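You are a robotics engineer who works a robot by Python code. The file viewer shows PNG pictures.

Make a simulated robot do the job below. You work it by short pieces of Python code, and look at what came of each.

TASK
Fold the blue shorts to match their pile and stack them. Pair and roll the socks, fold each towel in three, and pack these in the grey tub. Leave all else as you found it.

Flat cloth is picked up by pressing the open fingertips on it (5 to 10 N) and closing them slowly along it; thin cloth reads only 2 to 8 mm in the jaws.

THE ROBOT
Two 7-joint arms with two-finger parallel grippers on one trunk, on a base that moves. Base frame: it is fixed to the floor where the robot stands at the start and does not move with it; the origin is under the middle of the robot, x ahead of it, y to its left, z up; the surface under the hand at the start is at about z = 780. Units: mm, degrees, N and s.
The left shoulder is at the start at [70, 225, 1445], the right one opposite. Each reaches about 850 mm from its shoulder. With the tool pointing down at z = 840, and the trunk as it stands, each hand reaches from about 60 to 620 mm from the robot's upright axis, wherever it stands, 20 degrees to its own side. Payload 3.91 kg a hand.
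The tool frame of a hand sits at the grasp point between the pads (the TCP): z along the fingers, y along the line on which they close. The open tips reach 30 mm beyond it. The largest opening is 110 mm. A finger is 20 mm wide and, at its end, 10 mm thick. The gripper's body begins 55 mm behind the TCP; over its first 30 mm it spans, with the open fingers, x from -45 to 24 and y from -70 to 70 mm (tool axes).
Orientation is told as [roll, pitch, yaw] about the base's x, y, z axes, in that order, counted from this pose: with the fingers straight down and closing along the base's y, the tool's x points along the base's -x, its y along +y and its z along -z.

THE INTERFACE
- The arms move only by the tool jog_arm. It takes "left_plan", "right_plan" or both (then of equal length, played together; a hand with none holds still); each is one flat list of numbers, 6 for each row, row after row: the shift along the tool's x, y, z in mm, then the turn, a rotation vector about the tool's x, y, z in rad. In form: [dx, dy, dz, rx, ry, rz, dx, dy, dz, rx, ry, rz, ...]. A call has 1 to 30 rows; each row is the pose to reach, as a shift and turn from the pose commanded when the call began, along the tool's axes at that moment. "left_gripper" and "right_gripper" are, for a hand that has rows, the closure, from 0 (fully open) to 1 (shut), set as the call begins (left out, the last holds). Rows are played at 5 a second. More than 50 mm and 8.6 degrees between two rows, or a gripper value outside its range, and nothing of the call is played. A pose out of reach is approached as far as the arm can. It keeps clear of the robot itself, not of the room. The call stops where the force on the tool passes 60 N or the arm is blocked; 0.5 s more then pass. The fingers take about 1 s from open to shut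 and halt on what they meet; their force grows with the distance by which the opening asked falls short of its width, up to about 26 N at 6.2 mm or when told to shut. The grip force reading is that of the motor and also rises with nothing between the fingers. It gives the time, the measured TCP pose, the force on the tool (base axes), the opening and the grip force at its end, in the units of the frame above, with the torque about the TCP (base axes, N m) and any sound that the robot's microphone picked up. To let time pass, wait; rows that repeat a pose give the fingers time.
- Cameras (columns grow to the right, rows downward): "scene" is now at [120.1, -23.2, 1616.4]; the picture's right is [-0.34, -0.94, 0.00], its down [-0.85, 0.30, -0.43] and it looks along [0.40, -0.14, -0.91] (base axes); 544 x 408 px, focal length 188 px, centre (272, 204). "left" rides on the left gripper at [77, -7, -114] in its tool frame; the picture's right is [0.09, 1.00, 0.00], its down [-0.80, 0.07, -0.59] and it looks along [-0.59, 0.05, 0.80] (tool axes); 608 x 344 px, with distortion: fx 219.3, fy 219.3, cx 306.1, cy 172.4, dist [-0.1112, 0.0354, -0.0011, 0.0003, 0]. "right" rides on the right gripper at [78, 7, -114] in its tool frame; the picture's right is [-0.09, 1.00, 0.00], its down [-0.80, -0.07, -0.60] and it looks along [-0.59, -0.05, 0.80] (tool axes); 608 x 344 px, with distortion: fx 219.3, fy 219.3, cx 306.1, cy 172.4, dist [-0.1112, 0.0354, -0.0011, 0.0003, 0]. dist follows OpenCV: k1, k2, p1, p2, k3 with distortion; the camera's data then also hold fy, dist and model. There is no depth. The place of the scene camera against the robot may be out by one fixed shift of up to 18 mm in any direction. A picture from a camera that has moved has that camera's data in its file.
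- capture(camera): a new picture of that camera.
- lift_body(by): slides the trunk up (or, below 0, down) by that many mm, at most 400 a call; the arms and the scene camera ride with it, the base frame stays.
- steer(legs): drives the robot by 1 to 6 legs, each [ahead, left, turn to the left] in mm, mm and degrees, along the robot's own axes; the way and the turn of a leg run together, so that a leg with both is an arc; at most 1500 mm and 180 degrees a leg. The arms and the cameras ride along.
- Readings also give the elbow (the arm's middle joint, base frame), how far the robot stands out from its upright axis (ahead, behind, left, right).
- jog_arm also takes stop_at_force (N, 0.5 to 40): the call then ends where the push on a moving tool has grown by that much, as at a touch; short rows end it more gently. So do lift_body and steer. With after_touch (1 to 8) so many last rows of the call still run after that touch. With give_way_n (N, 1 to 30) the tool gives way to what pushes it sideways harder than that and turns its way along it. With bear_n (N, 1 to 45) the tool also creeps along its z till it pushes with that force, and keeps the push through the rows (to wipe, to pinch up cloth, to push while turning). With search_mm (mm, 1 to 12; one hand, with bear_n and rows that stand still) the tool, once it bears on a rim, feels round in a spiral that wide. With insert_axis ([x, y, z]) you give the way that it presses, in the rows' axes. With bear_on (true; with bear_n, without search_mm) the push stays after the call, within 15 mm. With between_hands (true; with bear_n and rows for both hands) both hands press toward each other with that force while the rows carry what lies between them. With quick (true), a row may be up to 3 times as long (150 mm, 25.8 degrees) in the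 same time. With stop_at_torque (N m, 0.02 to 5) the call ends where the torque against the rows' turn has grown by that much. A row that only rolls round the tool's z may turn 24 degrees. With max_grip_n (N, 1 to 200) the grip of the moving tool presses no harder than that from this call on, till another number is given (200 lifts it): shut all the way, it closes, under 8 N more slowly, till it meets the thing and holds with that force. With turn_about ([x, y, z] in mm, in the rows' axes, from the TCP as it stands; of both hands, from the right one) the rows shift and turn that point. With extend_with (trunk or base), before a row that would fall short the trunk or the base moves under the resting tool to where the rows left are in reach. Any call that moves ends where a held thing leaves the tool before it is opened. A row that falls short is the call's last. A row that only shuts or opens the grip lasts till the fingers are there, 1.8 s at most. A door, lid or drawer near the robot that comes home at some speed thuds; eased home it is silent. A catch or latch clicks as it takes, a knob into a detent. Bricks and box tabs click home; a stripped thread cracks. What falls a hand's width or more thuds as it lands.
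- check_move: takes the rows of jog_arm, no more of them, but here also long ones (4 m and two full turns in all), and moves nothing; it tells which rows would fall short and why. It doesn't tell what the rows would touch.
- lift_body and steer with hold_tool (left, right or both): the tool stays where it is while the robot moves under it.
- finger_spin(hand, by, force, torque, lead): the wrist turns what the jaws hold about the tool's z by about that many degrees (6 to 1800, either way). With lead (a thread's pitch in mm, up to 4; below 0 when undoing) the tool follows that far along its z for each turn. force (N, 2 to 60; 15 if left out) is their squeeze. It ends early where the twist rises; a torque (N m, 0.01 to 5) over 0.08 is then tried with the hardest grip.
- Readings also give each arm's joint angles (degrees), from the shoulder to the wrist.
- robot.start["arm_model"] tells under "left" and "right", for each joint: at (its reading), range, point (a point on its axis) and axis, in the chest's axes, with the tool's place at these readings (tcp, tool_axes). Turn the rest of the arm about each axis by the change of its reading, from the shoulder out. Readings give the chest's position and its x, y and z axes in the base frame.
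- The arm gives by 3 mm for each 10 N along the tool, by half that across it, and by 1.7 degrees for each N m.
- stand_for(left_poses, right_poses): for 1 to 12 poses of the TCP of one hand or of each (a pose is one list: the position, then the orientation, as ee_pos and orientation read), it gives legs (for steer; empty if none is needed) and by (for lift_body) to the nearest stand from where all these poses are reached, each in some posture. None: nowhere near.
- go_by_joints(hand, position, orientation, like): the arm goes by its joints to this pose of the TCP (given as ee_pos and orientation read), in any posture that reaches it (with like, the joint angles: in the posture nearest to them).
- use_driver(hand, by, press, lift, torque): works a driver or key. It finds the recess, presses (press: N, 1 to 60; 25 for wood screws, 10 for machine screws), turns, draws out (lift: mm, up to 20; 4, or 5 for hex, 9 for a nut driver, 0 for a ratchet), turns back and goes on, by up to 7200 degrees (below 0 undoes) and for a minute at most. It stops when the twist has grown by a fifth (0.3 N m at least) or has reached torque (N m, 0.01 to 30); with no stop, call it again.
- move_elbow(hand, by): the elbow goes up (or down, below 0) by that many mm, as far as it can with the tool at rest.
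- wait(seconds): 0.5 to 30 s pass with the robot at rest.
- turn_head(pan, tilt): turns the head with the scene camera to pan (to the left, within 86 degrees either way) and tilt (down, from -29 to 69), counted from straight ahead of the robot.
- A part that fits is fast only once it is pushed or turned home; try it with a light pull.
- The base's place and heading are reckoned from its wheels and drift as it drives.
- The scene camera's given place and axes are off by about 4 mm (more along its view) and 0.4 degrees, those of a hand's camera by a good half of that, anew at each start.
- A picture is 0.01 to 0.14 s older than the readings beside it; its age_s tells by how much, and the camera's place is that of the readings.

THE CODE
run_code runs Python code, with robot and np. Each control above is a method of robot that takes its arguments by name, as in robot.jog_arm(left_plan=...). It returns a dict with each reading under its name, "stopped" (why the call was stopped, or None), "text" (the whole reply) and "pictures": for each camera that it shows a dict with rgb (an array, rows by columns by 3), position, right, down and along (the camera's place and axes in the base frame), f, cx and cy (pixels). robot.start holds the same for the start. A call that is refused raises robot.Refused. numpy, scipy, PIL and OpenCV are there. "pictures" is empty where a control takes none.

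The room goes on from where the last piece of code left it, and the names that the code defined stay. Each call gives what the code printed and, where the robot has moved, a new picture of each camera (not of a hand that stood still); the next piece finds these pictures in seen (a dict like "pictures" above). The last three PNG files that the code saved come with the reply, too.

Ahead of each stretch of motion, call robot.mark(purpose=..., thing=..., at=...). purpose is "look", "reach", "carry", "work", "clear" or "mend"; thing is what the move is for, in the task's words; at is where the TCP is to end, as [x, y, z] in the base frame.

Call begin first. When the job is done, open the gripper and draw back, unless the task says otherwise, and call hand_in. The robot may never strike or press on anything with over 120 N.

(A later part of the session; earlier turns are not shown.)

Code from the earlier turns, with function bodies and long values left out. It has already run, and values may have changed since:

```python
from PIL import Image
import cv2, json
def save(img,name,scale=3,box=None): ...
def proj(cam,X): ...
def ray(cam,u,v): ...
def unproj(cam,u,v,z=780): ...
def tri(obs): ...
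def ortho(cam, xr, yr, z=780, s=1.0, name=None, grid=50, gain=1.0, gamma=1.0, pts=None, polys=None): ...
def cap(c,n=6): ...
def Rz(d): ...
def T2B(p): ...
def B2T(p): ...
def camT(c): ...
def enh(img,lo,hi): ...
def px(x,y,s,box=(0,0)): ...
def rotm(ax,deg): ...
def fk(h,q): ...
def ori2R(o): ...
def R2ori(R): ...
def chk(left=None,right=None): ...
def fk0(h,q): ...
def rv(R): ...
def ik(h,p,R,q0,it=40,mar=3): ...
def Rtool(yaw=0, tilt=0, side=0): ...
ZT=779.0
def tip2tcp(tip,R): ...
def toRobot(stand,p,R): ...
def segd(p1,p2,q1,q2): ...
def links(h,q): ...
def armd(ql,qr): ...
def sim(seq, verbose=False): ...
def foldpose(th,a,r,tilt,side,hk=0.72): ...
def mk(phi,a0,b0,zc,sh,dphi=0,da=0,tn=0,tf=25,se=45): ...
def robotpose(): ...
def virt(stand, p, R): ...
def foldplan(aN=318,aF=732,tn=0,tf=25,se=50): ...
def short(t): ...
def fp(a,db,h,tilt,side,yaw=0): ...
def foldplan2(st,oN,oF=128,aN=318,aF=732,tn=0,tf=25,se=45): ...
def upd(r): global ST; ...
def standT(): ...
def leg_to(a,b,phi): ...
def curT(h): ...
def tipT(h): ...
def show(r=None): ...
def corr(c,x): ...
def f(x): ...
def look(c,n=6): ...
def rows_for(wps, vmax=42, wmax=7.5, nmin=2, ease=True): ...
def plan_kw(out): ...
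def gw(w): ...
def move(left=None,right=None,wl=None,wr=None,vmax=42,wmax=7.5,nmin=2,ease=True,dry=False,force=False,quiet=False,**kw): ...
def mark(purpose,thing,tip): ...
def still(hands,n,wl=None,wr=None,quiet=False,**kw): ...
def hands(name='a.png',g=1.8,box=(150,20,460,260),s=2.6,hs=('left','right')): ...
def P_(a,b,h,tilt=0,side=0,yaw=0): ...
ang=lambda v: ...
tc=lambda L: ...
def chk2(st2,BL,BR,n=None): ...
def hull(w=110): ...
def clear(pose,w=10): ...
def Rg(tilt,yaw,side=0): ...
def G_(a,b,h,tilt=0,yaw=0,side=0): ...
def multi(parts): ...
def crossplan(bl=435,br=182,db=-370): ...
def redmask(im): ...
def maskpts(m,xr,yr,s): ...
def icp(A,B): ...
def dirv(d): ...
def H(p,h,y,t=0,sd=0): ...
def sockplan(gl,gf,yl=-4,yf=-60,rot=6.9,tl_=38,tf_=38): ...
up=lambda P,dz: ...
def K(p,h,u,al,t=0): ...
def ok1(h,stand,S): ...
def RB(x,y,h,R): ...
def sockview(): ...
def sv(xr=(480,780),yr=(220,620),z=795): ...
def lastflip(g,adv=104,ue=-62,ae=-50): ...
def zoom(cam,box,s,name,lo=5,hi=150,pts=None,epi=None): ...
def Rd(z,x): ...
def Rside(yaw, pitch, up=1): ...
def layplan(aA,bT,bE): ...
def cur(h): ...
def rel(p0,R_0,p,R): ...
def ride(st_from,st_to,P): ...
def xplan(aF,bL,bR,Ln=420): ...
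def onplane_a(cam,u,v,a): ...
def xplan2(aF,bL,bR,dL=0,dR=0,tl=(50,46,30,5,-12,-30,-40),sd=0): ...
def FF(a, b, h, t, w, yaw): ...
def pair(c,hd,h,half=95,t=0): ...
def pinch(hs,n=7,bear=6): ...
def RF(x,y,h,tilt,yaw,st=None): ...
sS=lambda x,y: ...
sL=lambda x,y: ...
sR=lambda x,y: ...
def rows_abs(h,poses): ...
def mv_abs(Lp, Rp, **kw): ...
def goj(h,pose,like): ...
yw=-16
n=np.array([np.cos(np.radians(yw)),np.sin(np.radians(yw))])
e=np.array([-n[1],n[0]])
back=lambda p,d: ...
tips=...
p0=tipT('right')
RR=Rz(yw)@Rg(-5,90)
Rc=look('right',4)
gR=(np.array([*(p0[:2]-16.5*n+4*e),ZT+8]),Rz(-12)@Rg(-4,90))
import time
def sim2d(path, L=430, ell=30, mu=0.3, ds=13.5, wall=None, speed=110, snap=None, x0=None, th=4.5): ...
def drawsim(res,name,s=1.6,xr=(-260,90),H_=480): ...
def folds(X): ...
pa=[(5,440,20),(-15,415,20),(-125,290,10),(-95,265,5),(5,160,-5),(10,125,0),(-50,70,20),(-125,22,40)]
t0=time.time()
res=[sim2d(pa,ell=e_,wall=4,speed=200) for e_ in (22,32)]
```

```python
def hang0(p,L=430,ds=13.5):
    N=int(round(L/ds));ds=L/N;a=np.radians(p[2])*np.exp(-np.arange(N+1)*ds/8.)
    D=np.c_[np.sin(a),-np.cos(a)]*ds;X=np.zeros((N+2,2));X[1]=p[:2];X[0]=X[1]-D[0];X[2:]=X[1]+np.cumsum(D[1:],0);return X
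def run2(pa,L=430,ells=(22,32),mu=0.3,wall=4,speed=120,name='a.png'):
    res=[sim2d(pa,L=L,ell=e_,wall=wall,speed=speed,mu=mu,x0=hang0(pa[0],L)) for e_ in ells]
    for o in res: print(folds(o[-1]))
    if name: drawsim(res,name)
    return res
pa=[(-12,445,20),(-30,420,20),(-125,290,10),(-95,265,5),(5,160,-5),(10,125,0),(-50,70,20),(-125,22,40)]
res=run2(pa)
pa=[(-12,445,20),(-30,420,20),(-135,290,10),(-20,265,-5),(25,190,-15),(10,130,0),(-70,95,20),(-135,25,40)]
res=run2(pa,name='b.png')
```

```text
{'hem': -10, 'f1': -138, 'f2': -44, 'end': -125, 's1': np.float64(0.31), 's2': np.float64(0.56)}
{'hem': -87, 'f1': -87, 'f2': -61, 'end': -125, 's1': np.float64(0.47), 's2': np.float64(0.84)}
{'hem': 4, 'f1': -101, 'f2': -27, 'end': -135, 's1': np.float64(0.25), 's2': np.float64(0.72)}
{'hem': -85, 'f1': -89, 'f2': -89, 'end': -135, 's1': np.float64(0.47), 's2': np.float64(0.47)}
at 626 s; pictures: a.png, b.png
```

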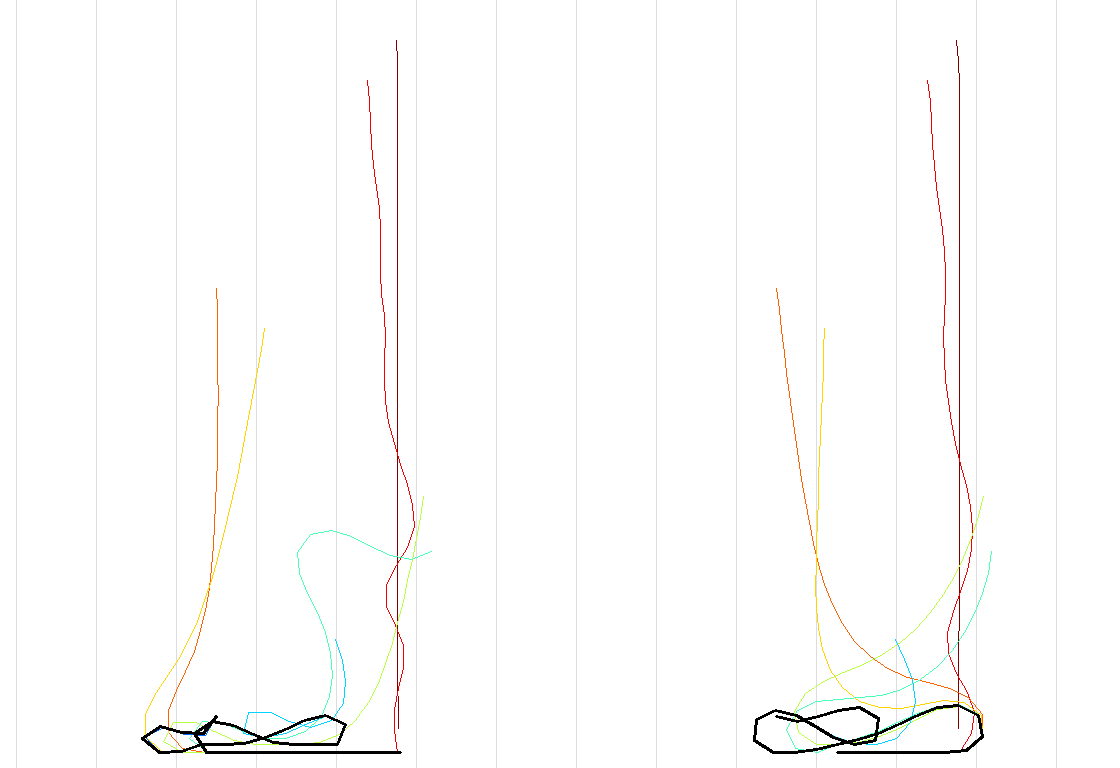

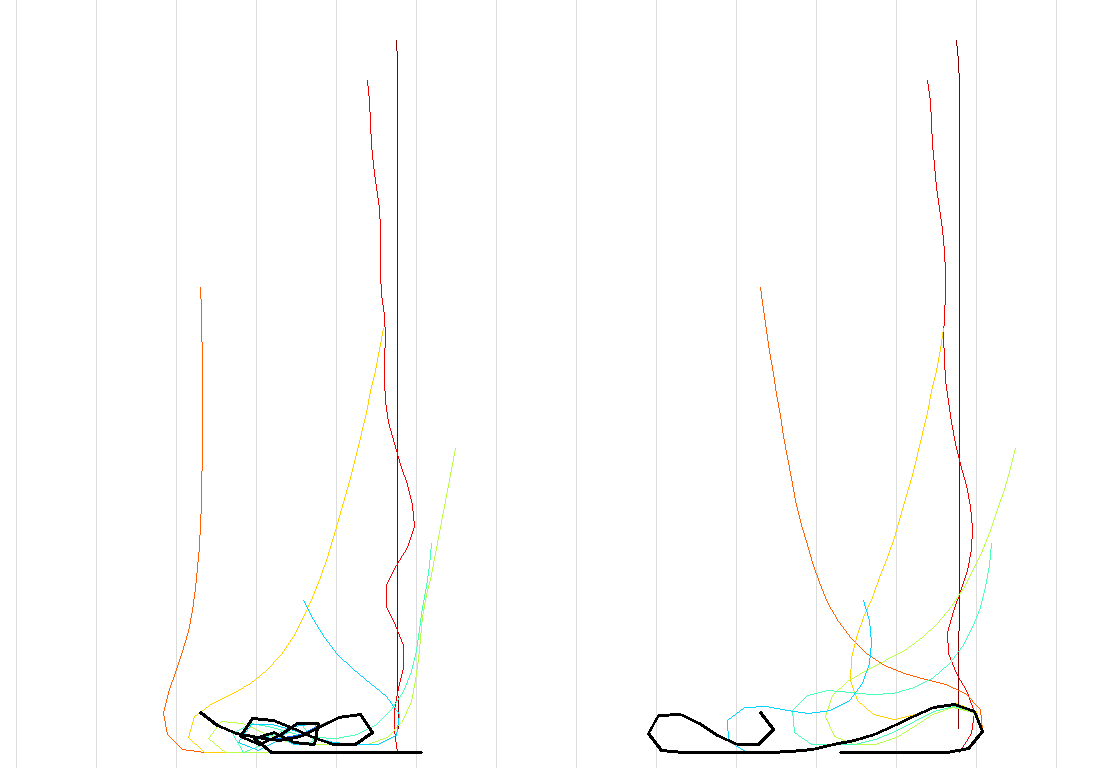

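```python
def simb(paths,L=430,ells=(22,32),mus=0.3,ds=13.5,wall=4,speed=90):
    # batch: every path with every ell; layers see only the floor
    jobs=[(np.array(p,float),e_) for p in paths for e_ in ells];M_=len(jobs)
    N=int(round(L/ds));ds=L/N;g=9810.;dt=1.5e-4;ks=0.35/dt**2
    kb=np.array([g*e_**3/ds**4 for _,e_ in jobs])[:,None]
    Ts=[np.r_[0,np.cumsum(np.hypot(*np.diff(P[:,:2],axis=0).T)+0.3*abs(np.diff(P[:,2])))]/speed+0.5 for P,_ in jobs]
    X=np.array([hang0(P[0],L) for P,_ in jobs]);V=np.zeros_like(X);out=[[] for _ in jobs];ks_=[0]*M_
    mu=np.where(np.arange(N+2)>N*0.66,mus,0.8)[None,:]
    nt=int((max(T[-1] for T in Ts)+0.5)/dt)
    at=lambda t:np.array([[np.interp(t,T,P[:,j]) for j in range(3)] for (P,_),T in zip(jobs,Ts)])
    for it in range(nt):
        t=it*dt
        if it%100==0:
            p=at(t);pn=at(t+100*dt)
            for j in range(M_):
                while ks_[j]<len(Ts[j]) and t>=Ts[j][ks_[j]]: out[j].append(X[j].copy());ks_[j]+=1
        q=p+(pn-p)*(it%100)/100;a=np.radians(q[:,2]);X[:,1]=q[:,:2];X[:,0,0]=q[:,0]-ds*np.sin(a);X[:,0,1]=q[:,1]+ds*np.cos(a)
        Z=X[...,0]+1j*X[...,1];D=Z[:,1:]-Z[:,:-1];l=abs(D);U=D/l
        Mo=kb*ds*np.angle(U[:,1:]*U[:,:-1].conj());sh=np.zeros_like(l);sh[:,1:]+=Mo;sh[:,:-1]-=Mo
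        f=(ks*(l-ds)+1j*sh)*U;F=np.zeros_like(Z);F[:,:-1]+=f;F[:,1:]-=f
        V[...,0]+=dt*(F.real-6*V[...,0]);V[...,1]+=dt*(F.imag-g-6*V[...,1]);dv=0.01*(V[:,1:]-V[:,:-1]);V[:,:-1]+=dv;V[:,1:]-=dv;V[:,:2]=0
        dz=np.maximum(-X[...,1]/dt-V[...,1],0);dz[:,:2]=0;V[...,1]+=dz;V[...,0]-=np.clip(V[...,0],-mu*dz,mu*dz)
        if wall is not None:
            w=(X[...,0]+dt*V[...,0]>wall)&(X[...,1]<92)&(X[...,0]<wall+1);V[...,0]=np.where(w,0,V[...,0])
        X+=dt*V
    for j in range(M_): out[j].append(X[j].copy())
    return out
p0_=[(-6,440,15),(-30,428,15),(-60,405,15)]
A=p0_+[(-140,290,10),(-95,255,5),(0,160,-5),(5,130,0),(-50,75,20),(-130,22,40)]
B=p0_+[(-150,275,10),(-90,245,0),(10,170,-10),(15,125,0),(-60,85,20),(-135,22,40)]
C=p0_+[(-160,260,10),(-90,240,0),(20,150,-10),(15,110,0),(-60,90,20),(-135,25,40)]
t0=time.time();res=simb([A,B,C]);print(time.time()-t0)
for o in res: print(folds(o[-1]))
drawsim(res[0::2],'a.png',1.3);drawsim(res[1::2],'b.png',1.3)
```

```text
3.786879062652588
{'hem': -1, 'f1': -148, 'f2': -18, 'end': -130, 's1': np.float64(0.34), 's2': np.float64(0.69)}
{'hem': -9, 'f1': -155, 'f2': -23, 'end': -130, 's1': np.float64(0.34), 's2': np.float64(0.72)}
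{'hem': -1, 'f1': -144, 'f2': -12, 'end': -135, 's1': np.float64(0.34), 's2': np.float64(0.69)}
{'hem': -12, 'f1': -141, 'f2': -32, 'end': -135, 's1': np.float64(0.31), 's2': np.float64(0.62)}
{'hem': -1, 'f1': -148, 'f2': -19, 'end': -135, 's1': np.float64(0.34), 's2': np.float64(0.69)}
{'hem': -9, 'f1': -150, 'f2': -21, 'end': -135, 's1': np.float64(0.34), 's2': np.float64(0.69)}
at 626 s; pictures: a.png, b.png
```

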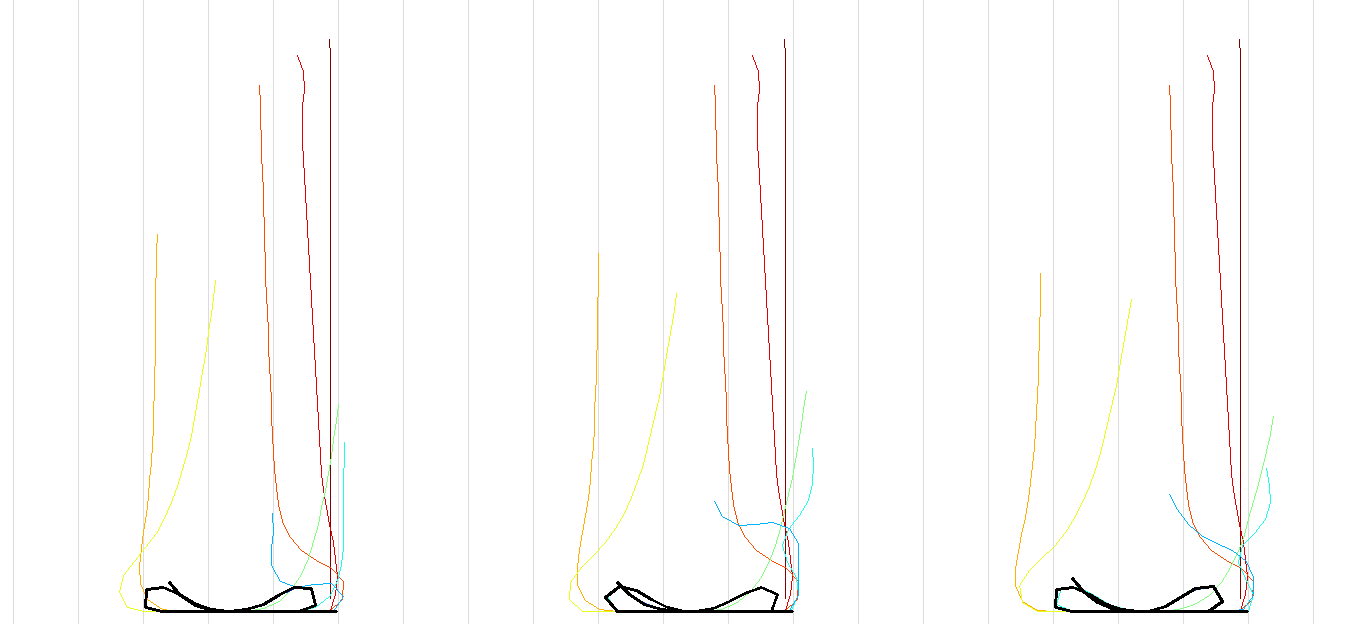

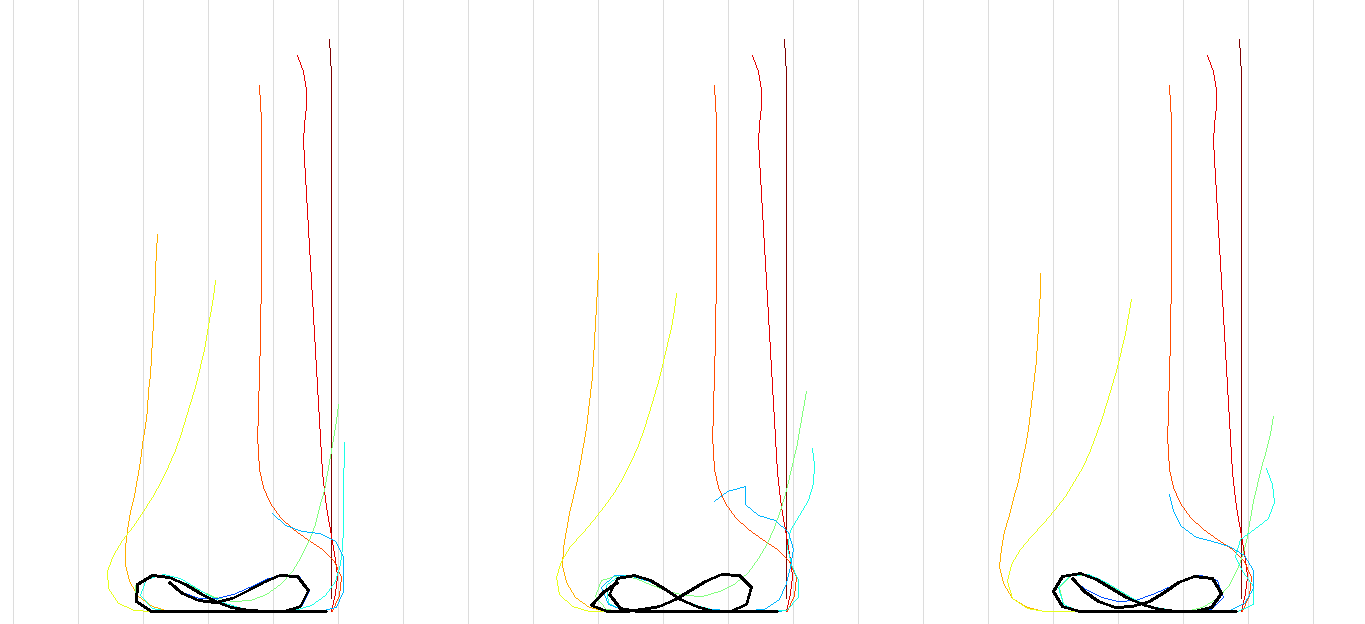

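```python
def zpath(aW,bL,bR,L=430,dL=0,dR=0,tl=(15,15,15,10,5,-5,0,20,38),fl=4):
    k=L/430.
    P=[(-6,L+10),(-45,L-6),(-80,L-40),(-140*k,292*k),(-95*k,258*k),(0,165*k),(8,130*k),(-55*k,80*k),(-128*k,22)]
    def mk(b,yaw,d):
        o=[G_(aW+x,b,fl+h-d,t,yaw) for (x,h),t in zip(P[:-2],tl)]
        o.append(G_(aW+P[-2][0]+0.6*d,b,fl+P[-2][1]-0.6*d,tl[-2],yaw));o.append(G_(aW+P[-1][0]+d,b,fl+P[-1][1],tl[-1],yaw))
        return o
    return mk(bL,-90,dL),mk(bR,90,dR)
for z in (1328.7,1400,1440):
    for t0_ in (15,30):
        ZL,ZR=zpath(553,1250,1058,tl=(t0_,t0_,t0_,10,5,-5,0,20,38))
        upL=[G_(640,1160,150,0,-90),G_(570,1240,470,t0_,-90)];upR=[G_(630,970,150,0,90),G_(570,1048,470,t0_,90)]
        print(z,t0_,chk2((125.2,987.5,9.2,z),upL+ZL,upR+ZR))
print([clear(p,5) for p in ZL])
```

```text
1328.7 15 ['left hand would fall short: row 6 (row 6: joint 4, 5 at its end (1 is at the shoulder); short by 42.0 mm and 2.0 degrees', "right hand would fall short: row 11 (row 11: the arm would meet the robot's body; short by 10.0 mm and 2.0 degrees"]
1328.7 30 ['left hand would fall short: row 5, 6 (row 5: joint 4 at its end (1 is at the shoulder); short by 31.0 mm and 0.0 degrees', "right hand would fall short: row 5, 11 (row 5: the arm would meet the robot's body; short by 9.0 mm and 0.0 degrees"]
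1400 15 every row is in reach
1400 30 ['left hand would fall short: row 5, 6 (row 5: joint 4, 5 at its end (1 is at the shoulder); short by 37.0 mm and 0.0 degrees']
1440 15 every row is in reach
1440 30 ['left hand would fall short: row 5, 6 (row 5: joint 4, 5 at its end (1 is at the shoulder); short by 26.0 mm and 0.0 degrees']
[(483, 439), (467, 423), (433, 389), (368, 294), (341, 261), (248, 168), (219, 134), (140, 80), (50, 20)]
at 626 s; pictures: scene
```

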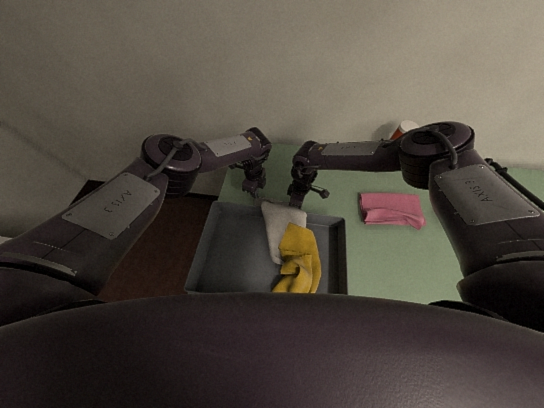

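```python
mark('carry','white towel',[545,1250,ZT+470])
r=upd(robot.lift_body(by=110));show(r)
PL=[([630,1180,ZT+230],Rz(-6)@Rg(5,-90)),G_(570,1235,400,15,-90),G_(540,1248,470,15,-90)]
PR=[([615,990,ZT+230],Rz(-6)@Rg(5,90)),G_(568,1044,400,15,90),G_(540,1057,470,15,90)]
if move(left=PL,right=PR,dry=True):
    move(left=PL,right=PR,vmax=26)
    S=look('scene',4);Lc=look('left',4);Rc=look('right',4)
    zoom(S,(150,60,400,300),4,'a.png',10,170)
    a=zoom(Lc,(180,0,430,200),3,None,10,130);b=zoom(Rc,(180,0,430,200),3,None,10,150)
    save(np.hstack([a,b]),'b.png',1)
```

```text
t 627.7 stand [ 125.2  987.5    9.2 1439. ]
 left tip [ 654.  1145.2  899.5] ori [-6.200e+00  1.000e-01 -1.061e+02] F [ 1.1  0.1 -2.5] w 4.4 gf 25.9 q [  72   -5 -124   33  -62   18   21]
 right tip [630.1 964.9 890.8] ori [ 4.  -0.4 78. ] F [-0.1 -0.1 -0.7] w 4.0 gf 26.0 q [  76   14 -121   65  -54    5   76]
rows 11 every row is in reach
t 631.4 stand [ 125.2  987.5    9.2 1437.7]
 left tip [ 536.3 1248.7 1250.3] ori [ 14.9  -0.2 -90. ] F [ 0.6 -3.3 -2.5] w 4.4 gf 26.1 q [ 131   52 -116  126  -74   11   62]
 right tip [ 538.3 1060.2 1250. ] ori [-15.1   0.3  89.8] F [ 1.1  3.9 -3.7] w 3.7 gf 26.0 q [ 130    9 -109  113  -70   18  111]
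 left joints allow a turn about the tool's z of: [240.0, -110.0] | right joints allow a turn about the tool's z of: [60.0, -300.0]
at 634 s; pictures: scene, right, left, a.png, b.png
```

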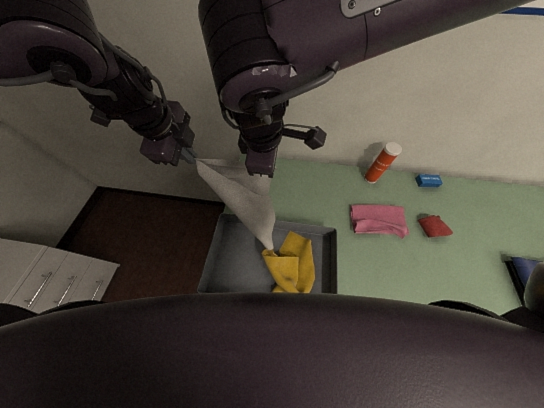

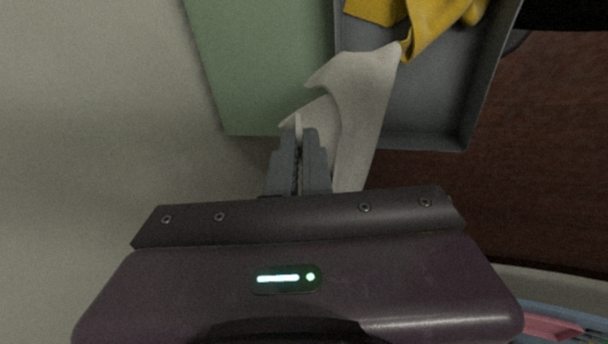

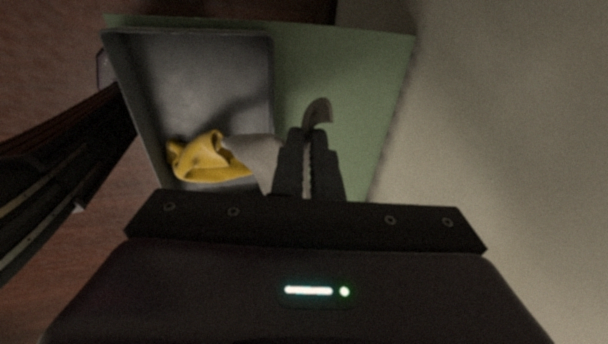

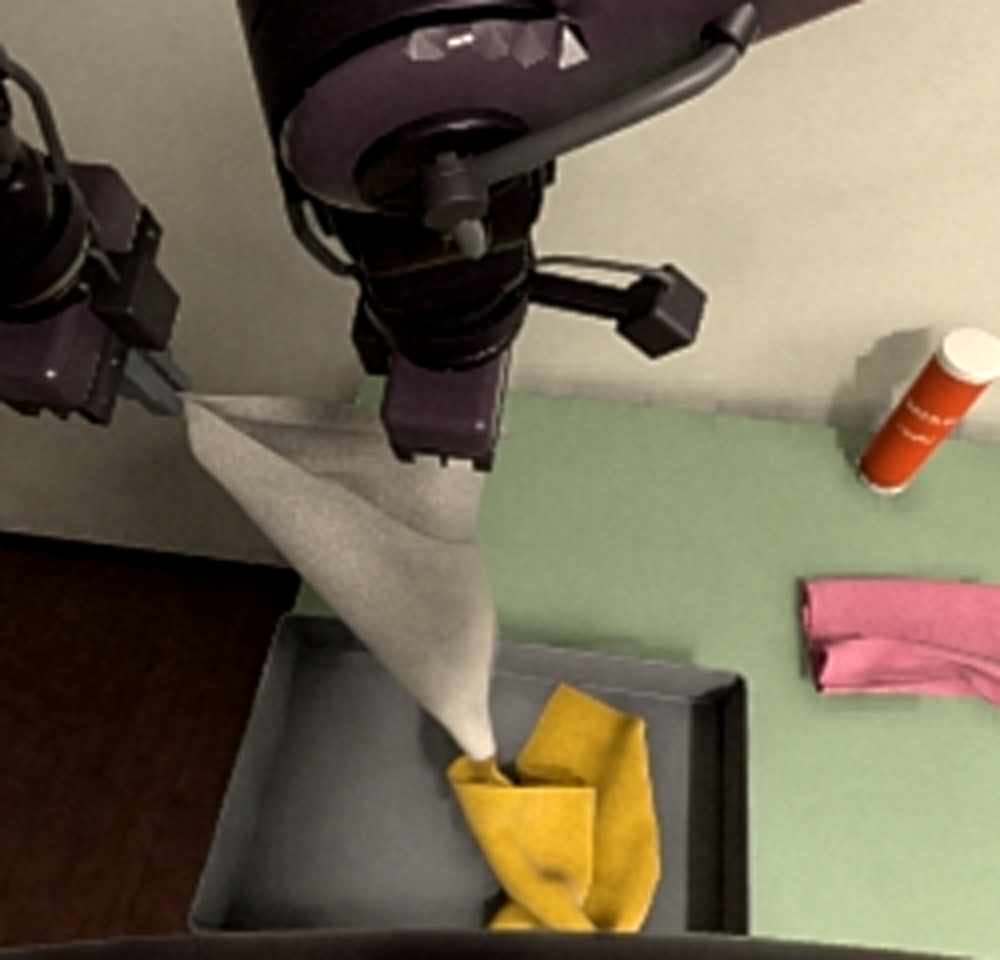

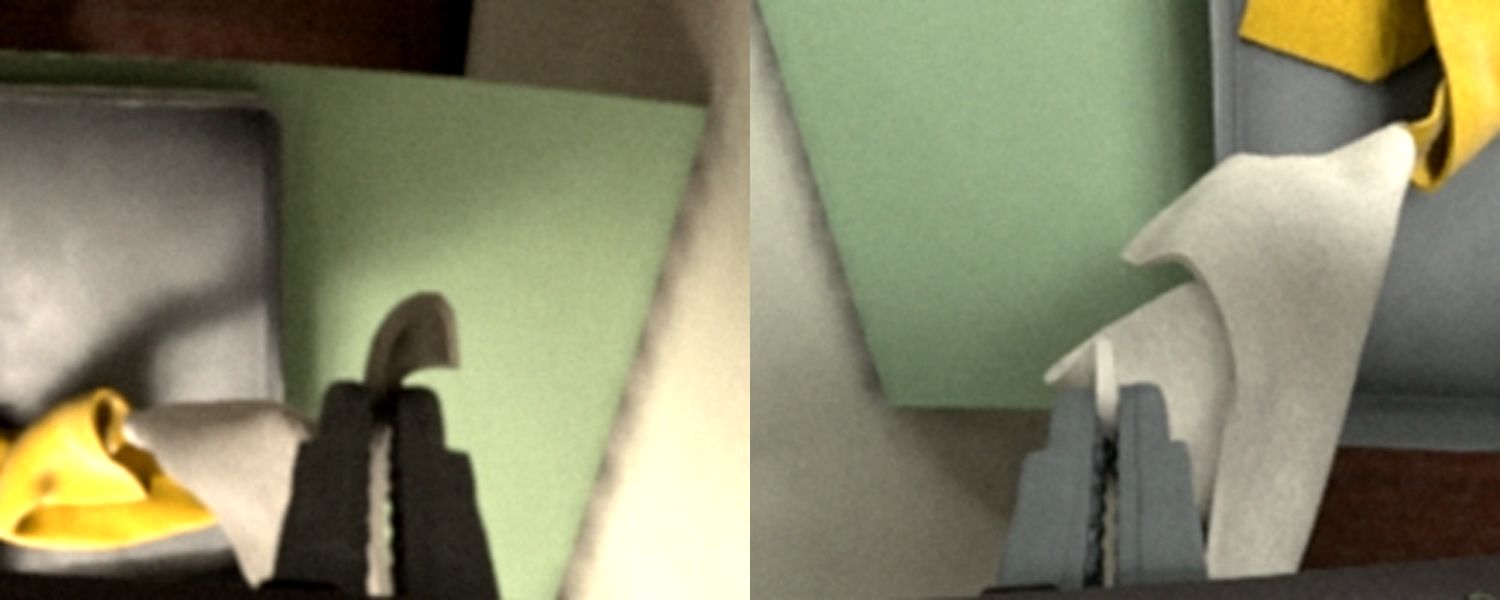

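```python
S=look('scene',10);Lc=look('left',10);Rc=look('right',10)
lk=tri([(S,271.3,249.3),(Rc,400,43.3),(Lc,222,143.5)]);print('link',lk,np.linalg.norm(lk[0]-tipT('left')),np.linalg.norm(lk[0]-tipT('right')))
zoom(Rc,(260,0,480,200),5,'a.png',10,170)
zoom(S,(185,145,325,300),6,'b.png',10,170,epi=[(Rc,305,86,range(900,1150,40)),(Rc,279.5,126.5,range(1000,1250,40))])
zoom(Lc,(150,100,330,200),6,'c.png',10,130)
```

```text
link (array([ 434.52213634, 1038.78804282,  869.72956023]), [array([0.4, 0.5]), array([0.4, 1.4]), array([1.1, 0.2])]) 446.38233074696666 394.8029426606514
at 634 s; pictures: a.png, b.png, c.png
```

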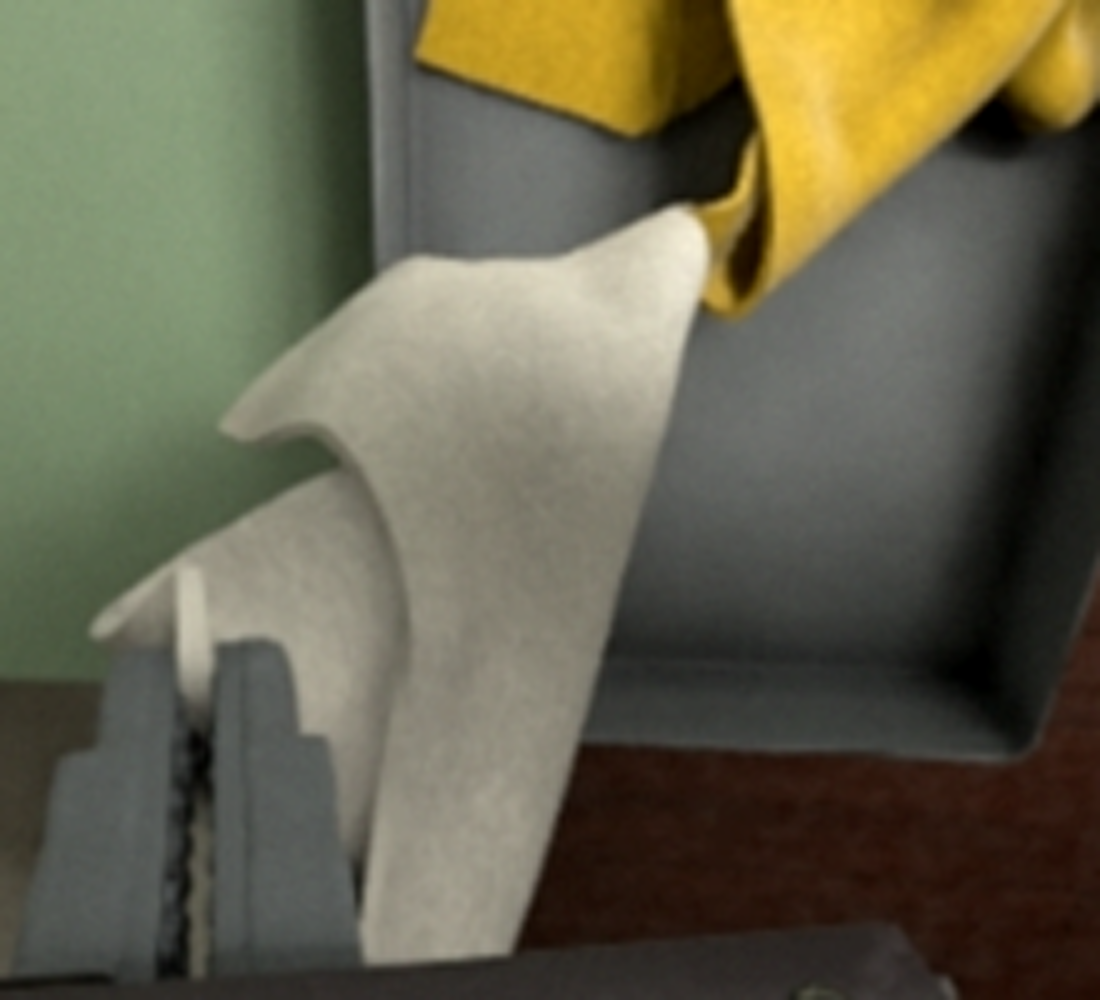

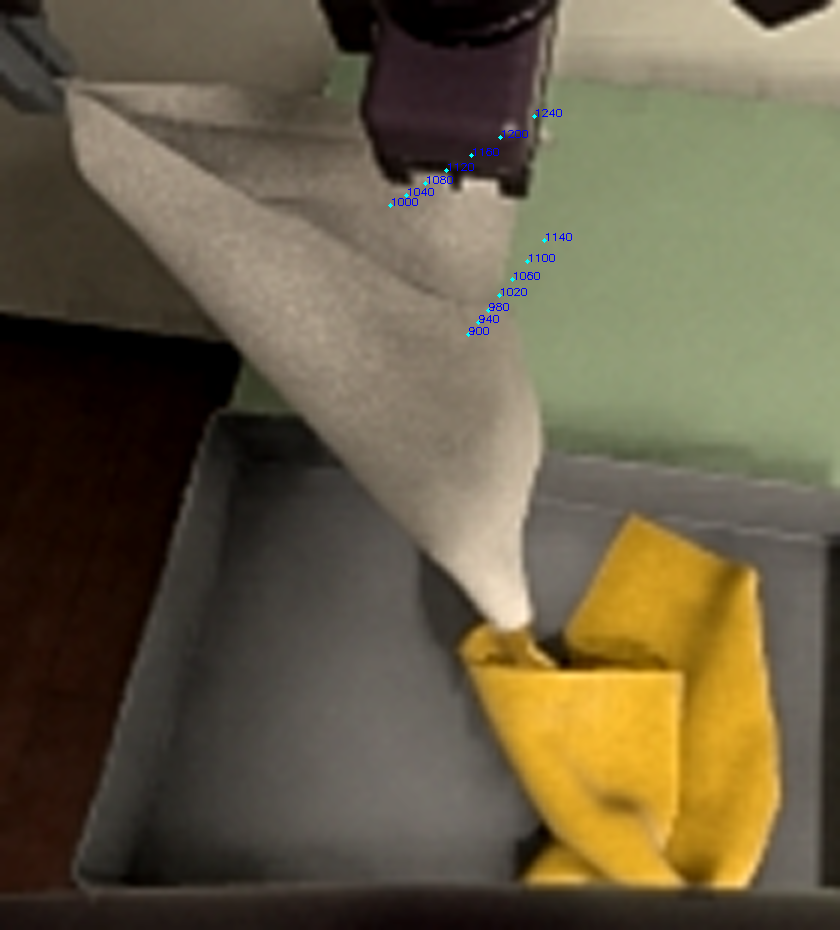

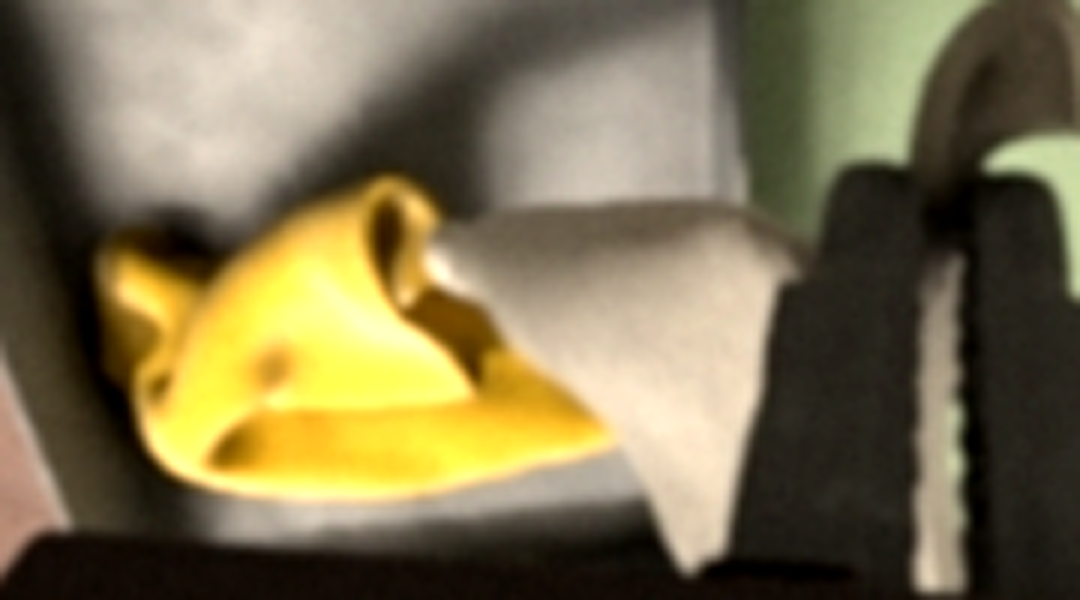

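```python
def duo(c,h,yaw,t,half=95.5,dh=0):
    e_=np.array([-np.sin(np.radians(yaw)),np.cos(np.radians(yaw))]);c=np.array(c,float)
    return ([*(c+e_*half),ZT+h+dh],Rz(yaw)@Rg(t,-90)),([*(c-e_*half),ZT+h-dh],Rz(yaw)@Rg(t,90))
for a0 in (125,70,30):
  for c,yw_,t in (((440,1180),-45,0),((440,1180),-45,-15),((480,1170),-55,0),((400,1160),-20,-10)):
    l0,r0=duo((538-125+a0,1154),470,0,15);l,r_=duo(c,470,yw_,t)
    print(a0,c,yw_,t,chk2((a0,1000,9.2,1438),[l0,l],[r0,r_]))
for a0 in (70,30):
    ZL,ZR=zpath(553,1250,1058);l,r_=duo((640,1165),460,0,30)
    print(a0,chk2((a0,1000,9.2,1438),[l]+ZL,[r_]+ZR))
```

```text
125 (440, 1180) -45 0 every row is in reach
125 (440, 1180) -45 -15 every row is in reach
125 (480, 1170) -55 0 ['right hand would fall short: row 2 (row 2: joint 5, 7 at its end (1 is at the shoulder); short by 8.0 mm and 3.0 degrees']
125 (400, 1160) -20 -10 every row is in reach
70 (440, 1180) -45 0 every row is in reach
70 (440, 1180) -45 -15 every row is in reach
70 (480, 1170) -55 0 every row is in reach
70 (400, 1160) -20 -10 every row is in reach
30 (440, 1180) -45 0 every row is in reach
30 (440, 1180) -45 -15 every row is in reach
30 (480, 1170) -55 0 every row is in reach
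30 (400, 1160) -20 -10 every row is in reach
70 every row is in reach
30 every row is in reach
at 634 s; pictures: scene
```

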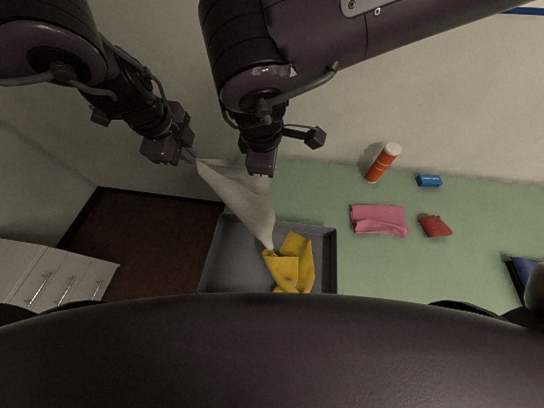

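```python
W=[duo((490,1166),472,-22,3),duo((440,1178),474,-45,-10)]
PL=[w[0] for w in W];PR=[w[1] for w in W]
if move(left=PL,right=PR,dry=True):
    mark('work','white towel',PL[-1][0])
    move(left=PL,right=PR,vmax=34)
    S=look('scene',2);Lc=look('left',2);Rc=look('right',2)
    zoom(S,(130,100,380,300),4,'a.png',10,170)
    a=zoom(Lc,(150,0,450,200),2.5,None,10,130);b=zoom(Rc,(150,0,450,200),2.5,None,10,150)
    save(np.hstack([a,b]),'b.png',1)
```

```text
rows 8 every row is in reach
t 636.0 stand [ 125.2  987.5    9.2 1438.5]
 left tip [ 506.6 1245.5 1252.6] ori [  -9.9   -0.2 -134.8] F [ 0.1 -1.7 -1.6] w 4.6 gf 26.4 q [ 139   31 -131  113  -74   36   16]
 right tip [ 373.5 1108.5 1252.8] ori [ 9.7 -0.4 45.4] F [5.2 1.3 0.9] w 3.5 gf 25.4 q [118   8 -90 120 -68  27 173]
 left joints allow a turn about the tool's z of: [190.0, -160.0] | right joints allow a turn about the tool's z of: [0.0, -360.0]
at 638 s; pictures: scene, right, left, a.png, b.png
```

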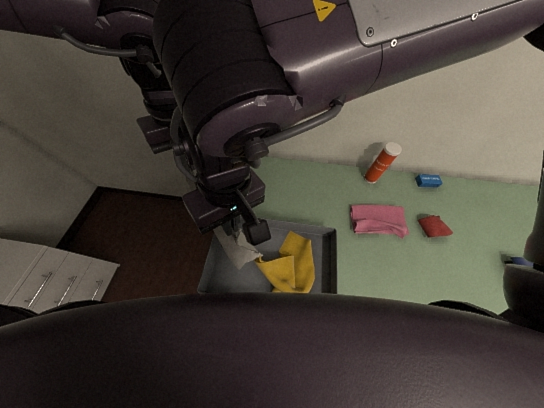

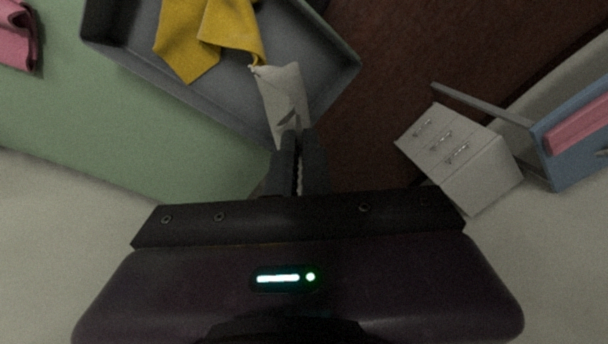

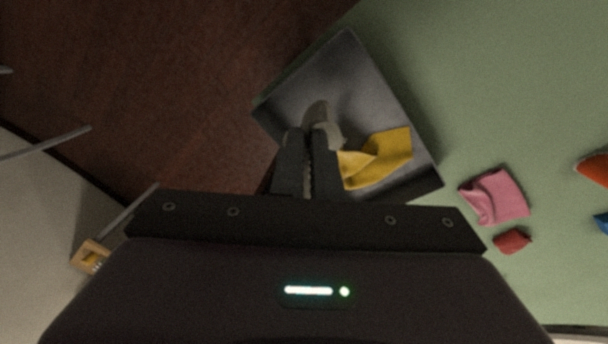

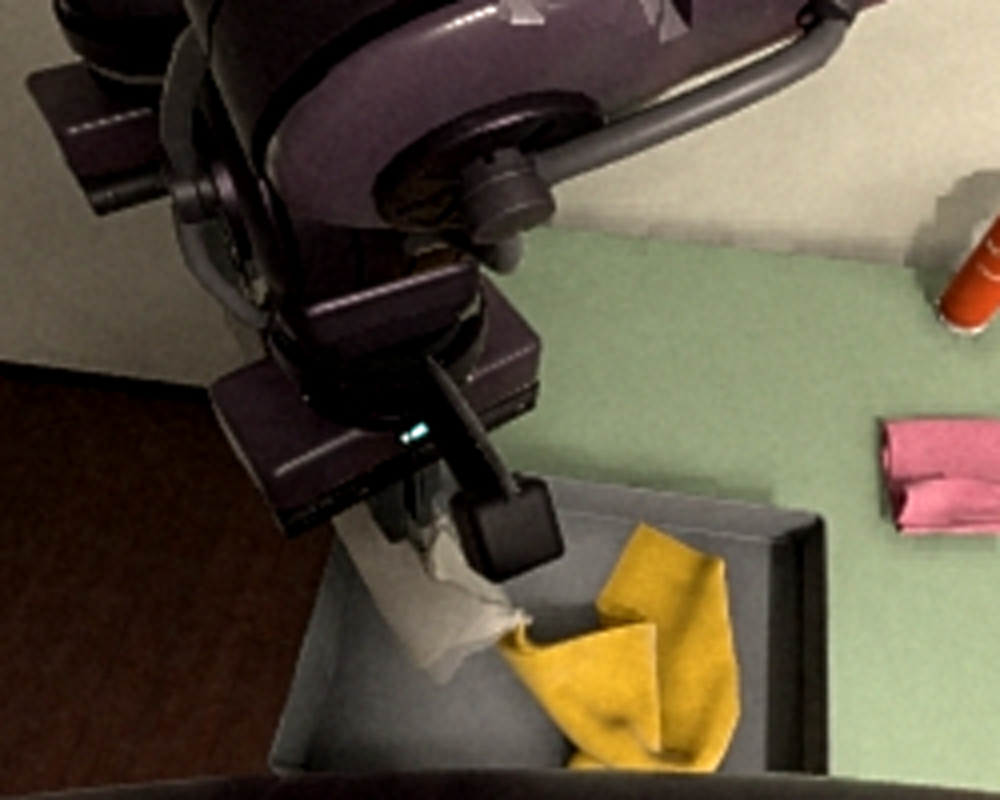

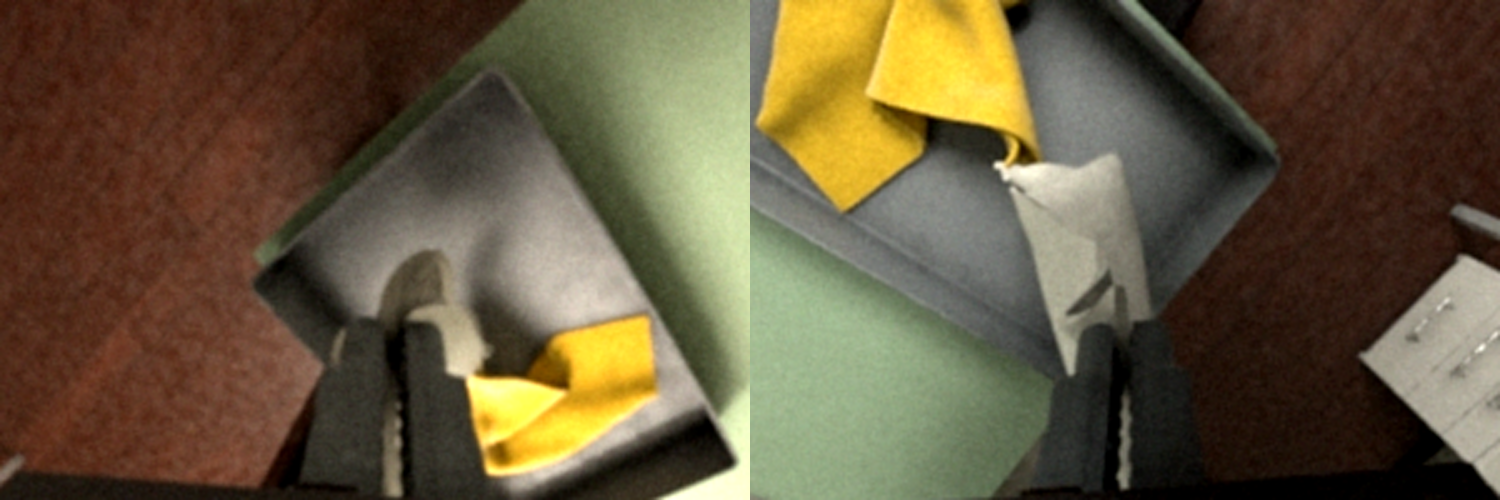

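```python
S=look('scene',10);Lc=look('left',10);Rc=look('right',10)
zoom(Rc,(220,30,350,160),8,'a.png',10,170)
zoom(S,(195,205,315,295),9,'b.png',10,170)
zoom(Lc,(260,80,380,200),8,'c.png',10,130)
```

```text
at 638 s; pictures: a.png, b.png, c.png
```

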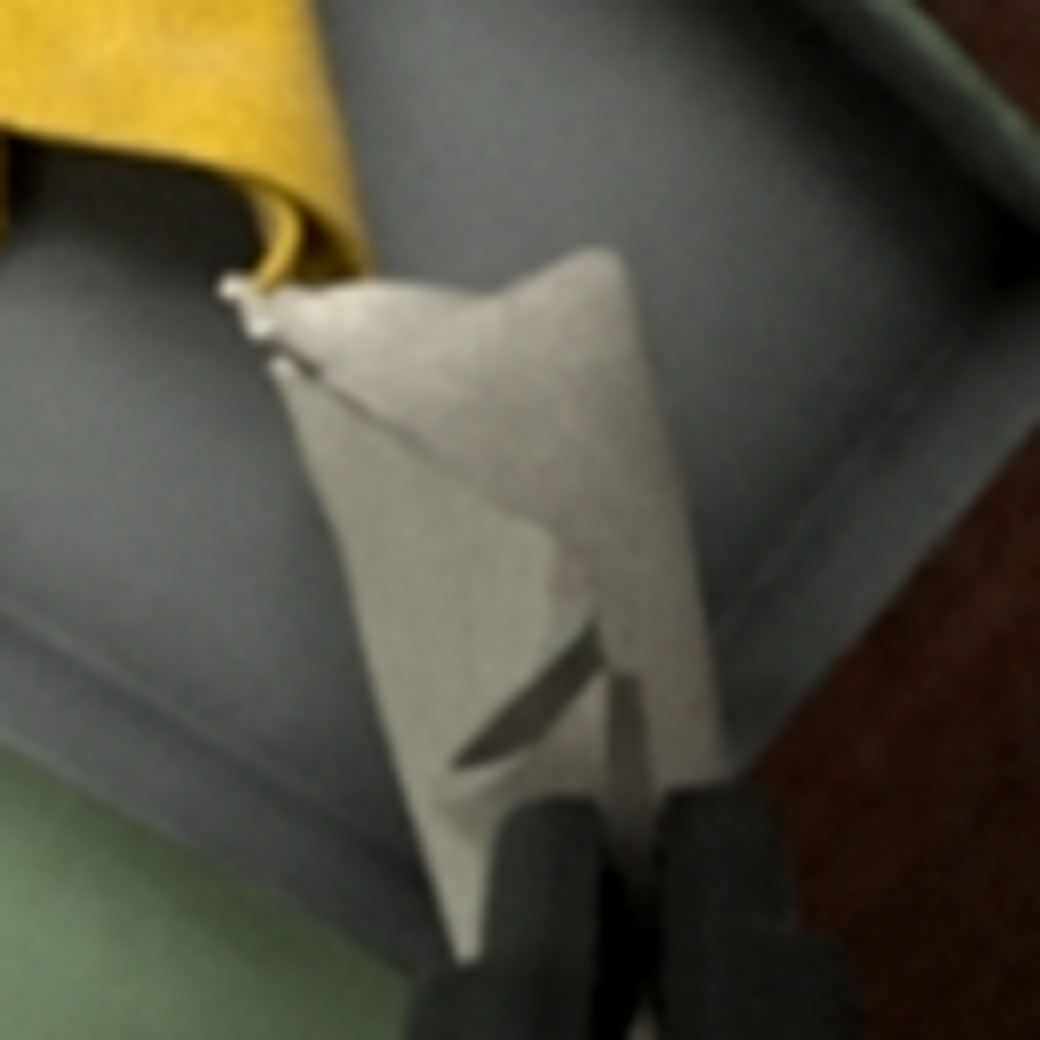

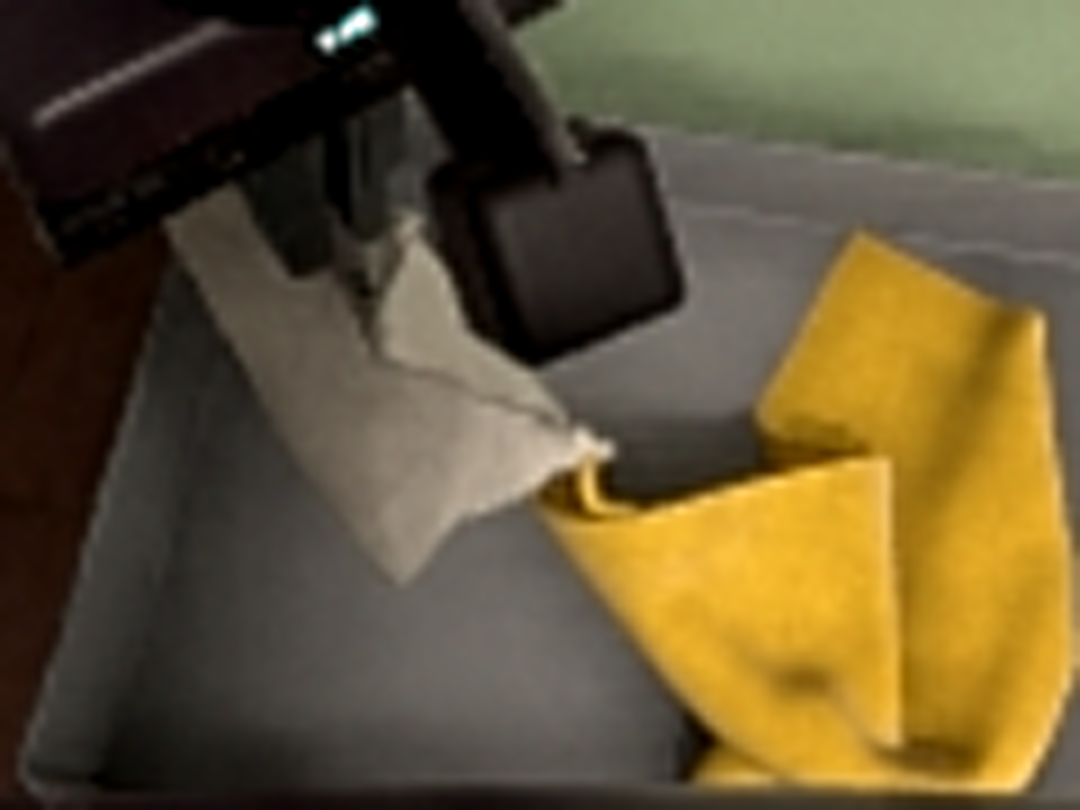

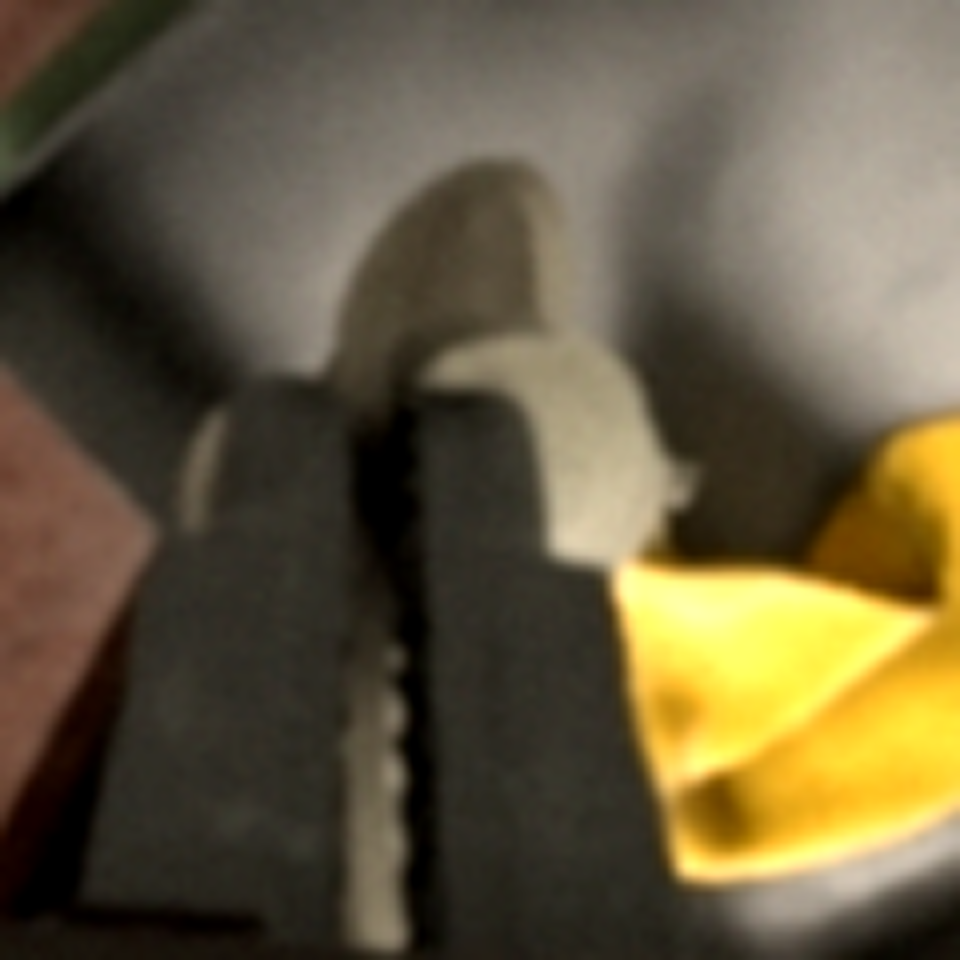

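```python
w4=tri([(S,239.3,269.5),(Rc,294.5,60.5)]);print('W4',w4,np.linalg.norm(w4[0]-tipT('left')),np.linalg.norm(w4[0]-tipT('right')))
lk=tri([(S,260,255),(Rc,252.5,66.5)]);print('link',lk,np.linalg.norm(lk[0]-tipT('left')),np.linalg.norm(lk[0]-tipT('right')),np.linalg.norm(lk[0]-w4[0]))
tp=tri([(S,262.5,254.3),(Rc,248,65.5),(Lc,346,140)]);print('tip',tp)
print('notch',tri([(S,246,262),(Rc,280,66.5)]))
print('edge bend',tri([(S,237.5,244.5),(Rc,288.5,96)]))
print('Yc',tri([(S,293.5,255.5),(Lc,376,156)]),tri([(S,290.5,230.5),(Lc,409,126.5)]))
```

```text
W4 (array([ 341.38771427, 1144.43086811,  872.68915986]), [array([0.7, 0.2]), array([1. , 0.9])]) 426.4877901474713 383.18167194813077
link (array([ 404.50314904, 1076.86052745,  888.50720328]), [array([ 0.6, -0.2]), array([1. , 0.2])]) 414.09348402050324 367.00646697181577 93.80575430140838
tip (array([ 412.81509967, 1070.25976472,  863.20823884]), [array([0.4, 0.1]), array([1.2, 0.5]), array([0.5, 0.1])])
notch (array([ 369.91383506, 1123.6938106 ,  887.8809194 ]), [array([0.6, 0.1]), array([0.9, 0.6])])
edge bend (array([ 379.36873342, 1125.80508387, 1087.98012053]), [array([0.7, 0.5]), array([0.9, 1.5])])
Yc (array([440.01891431, 947.55830535, 801.23121066]), [array([-0.5,  0.5]), array([1. , 0.2])]) (array([560.48863112, 970.07986998, 776.46404346]), [array([-0.1,  0.1]), array([0.3, 0. ])])
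at 638 s; pictures: none, as the robot has not moved
```

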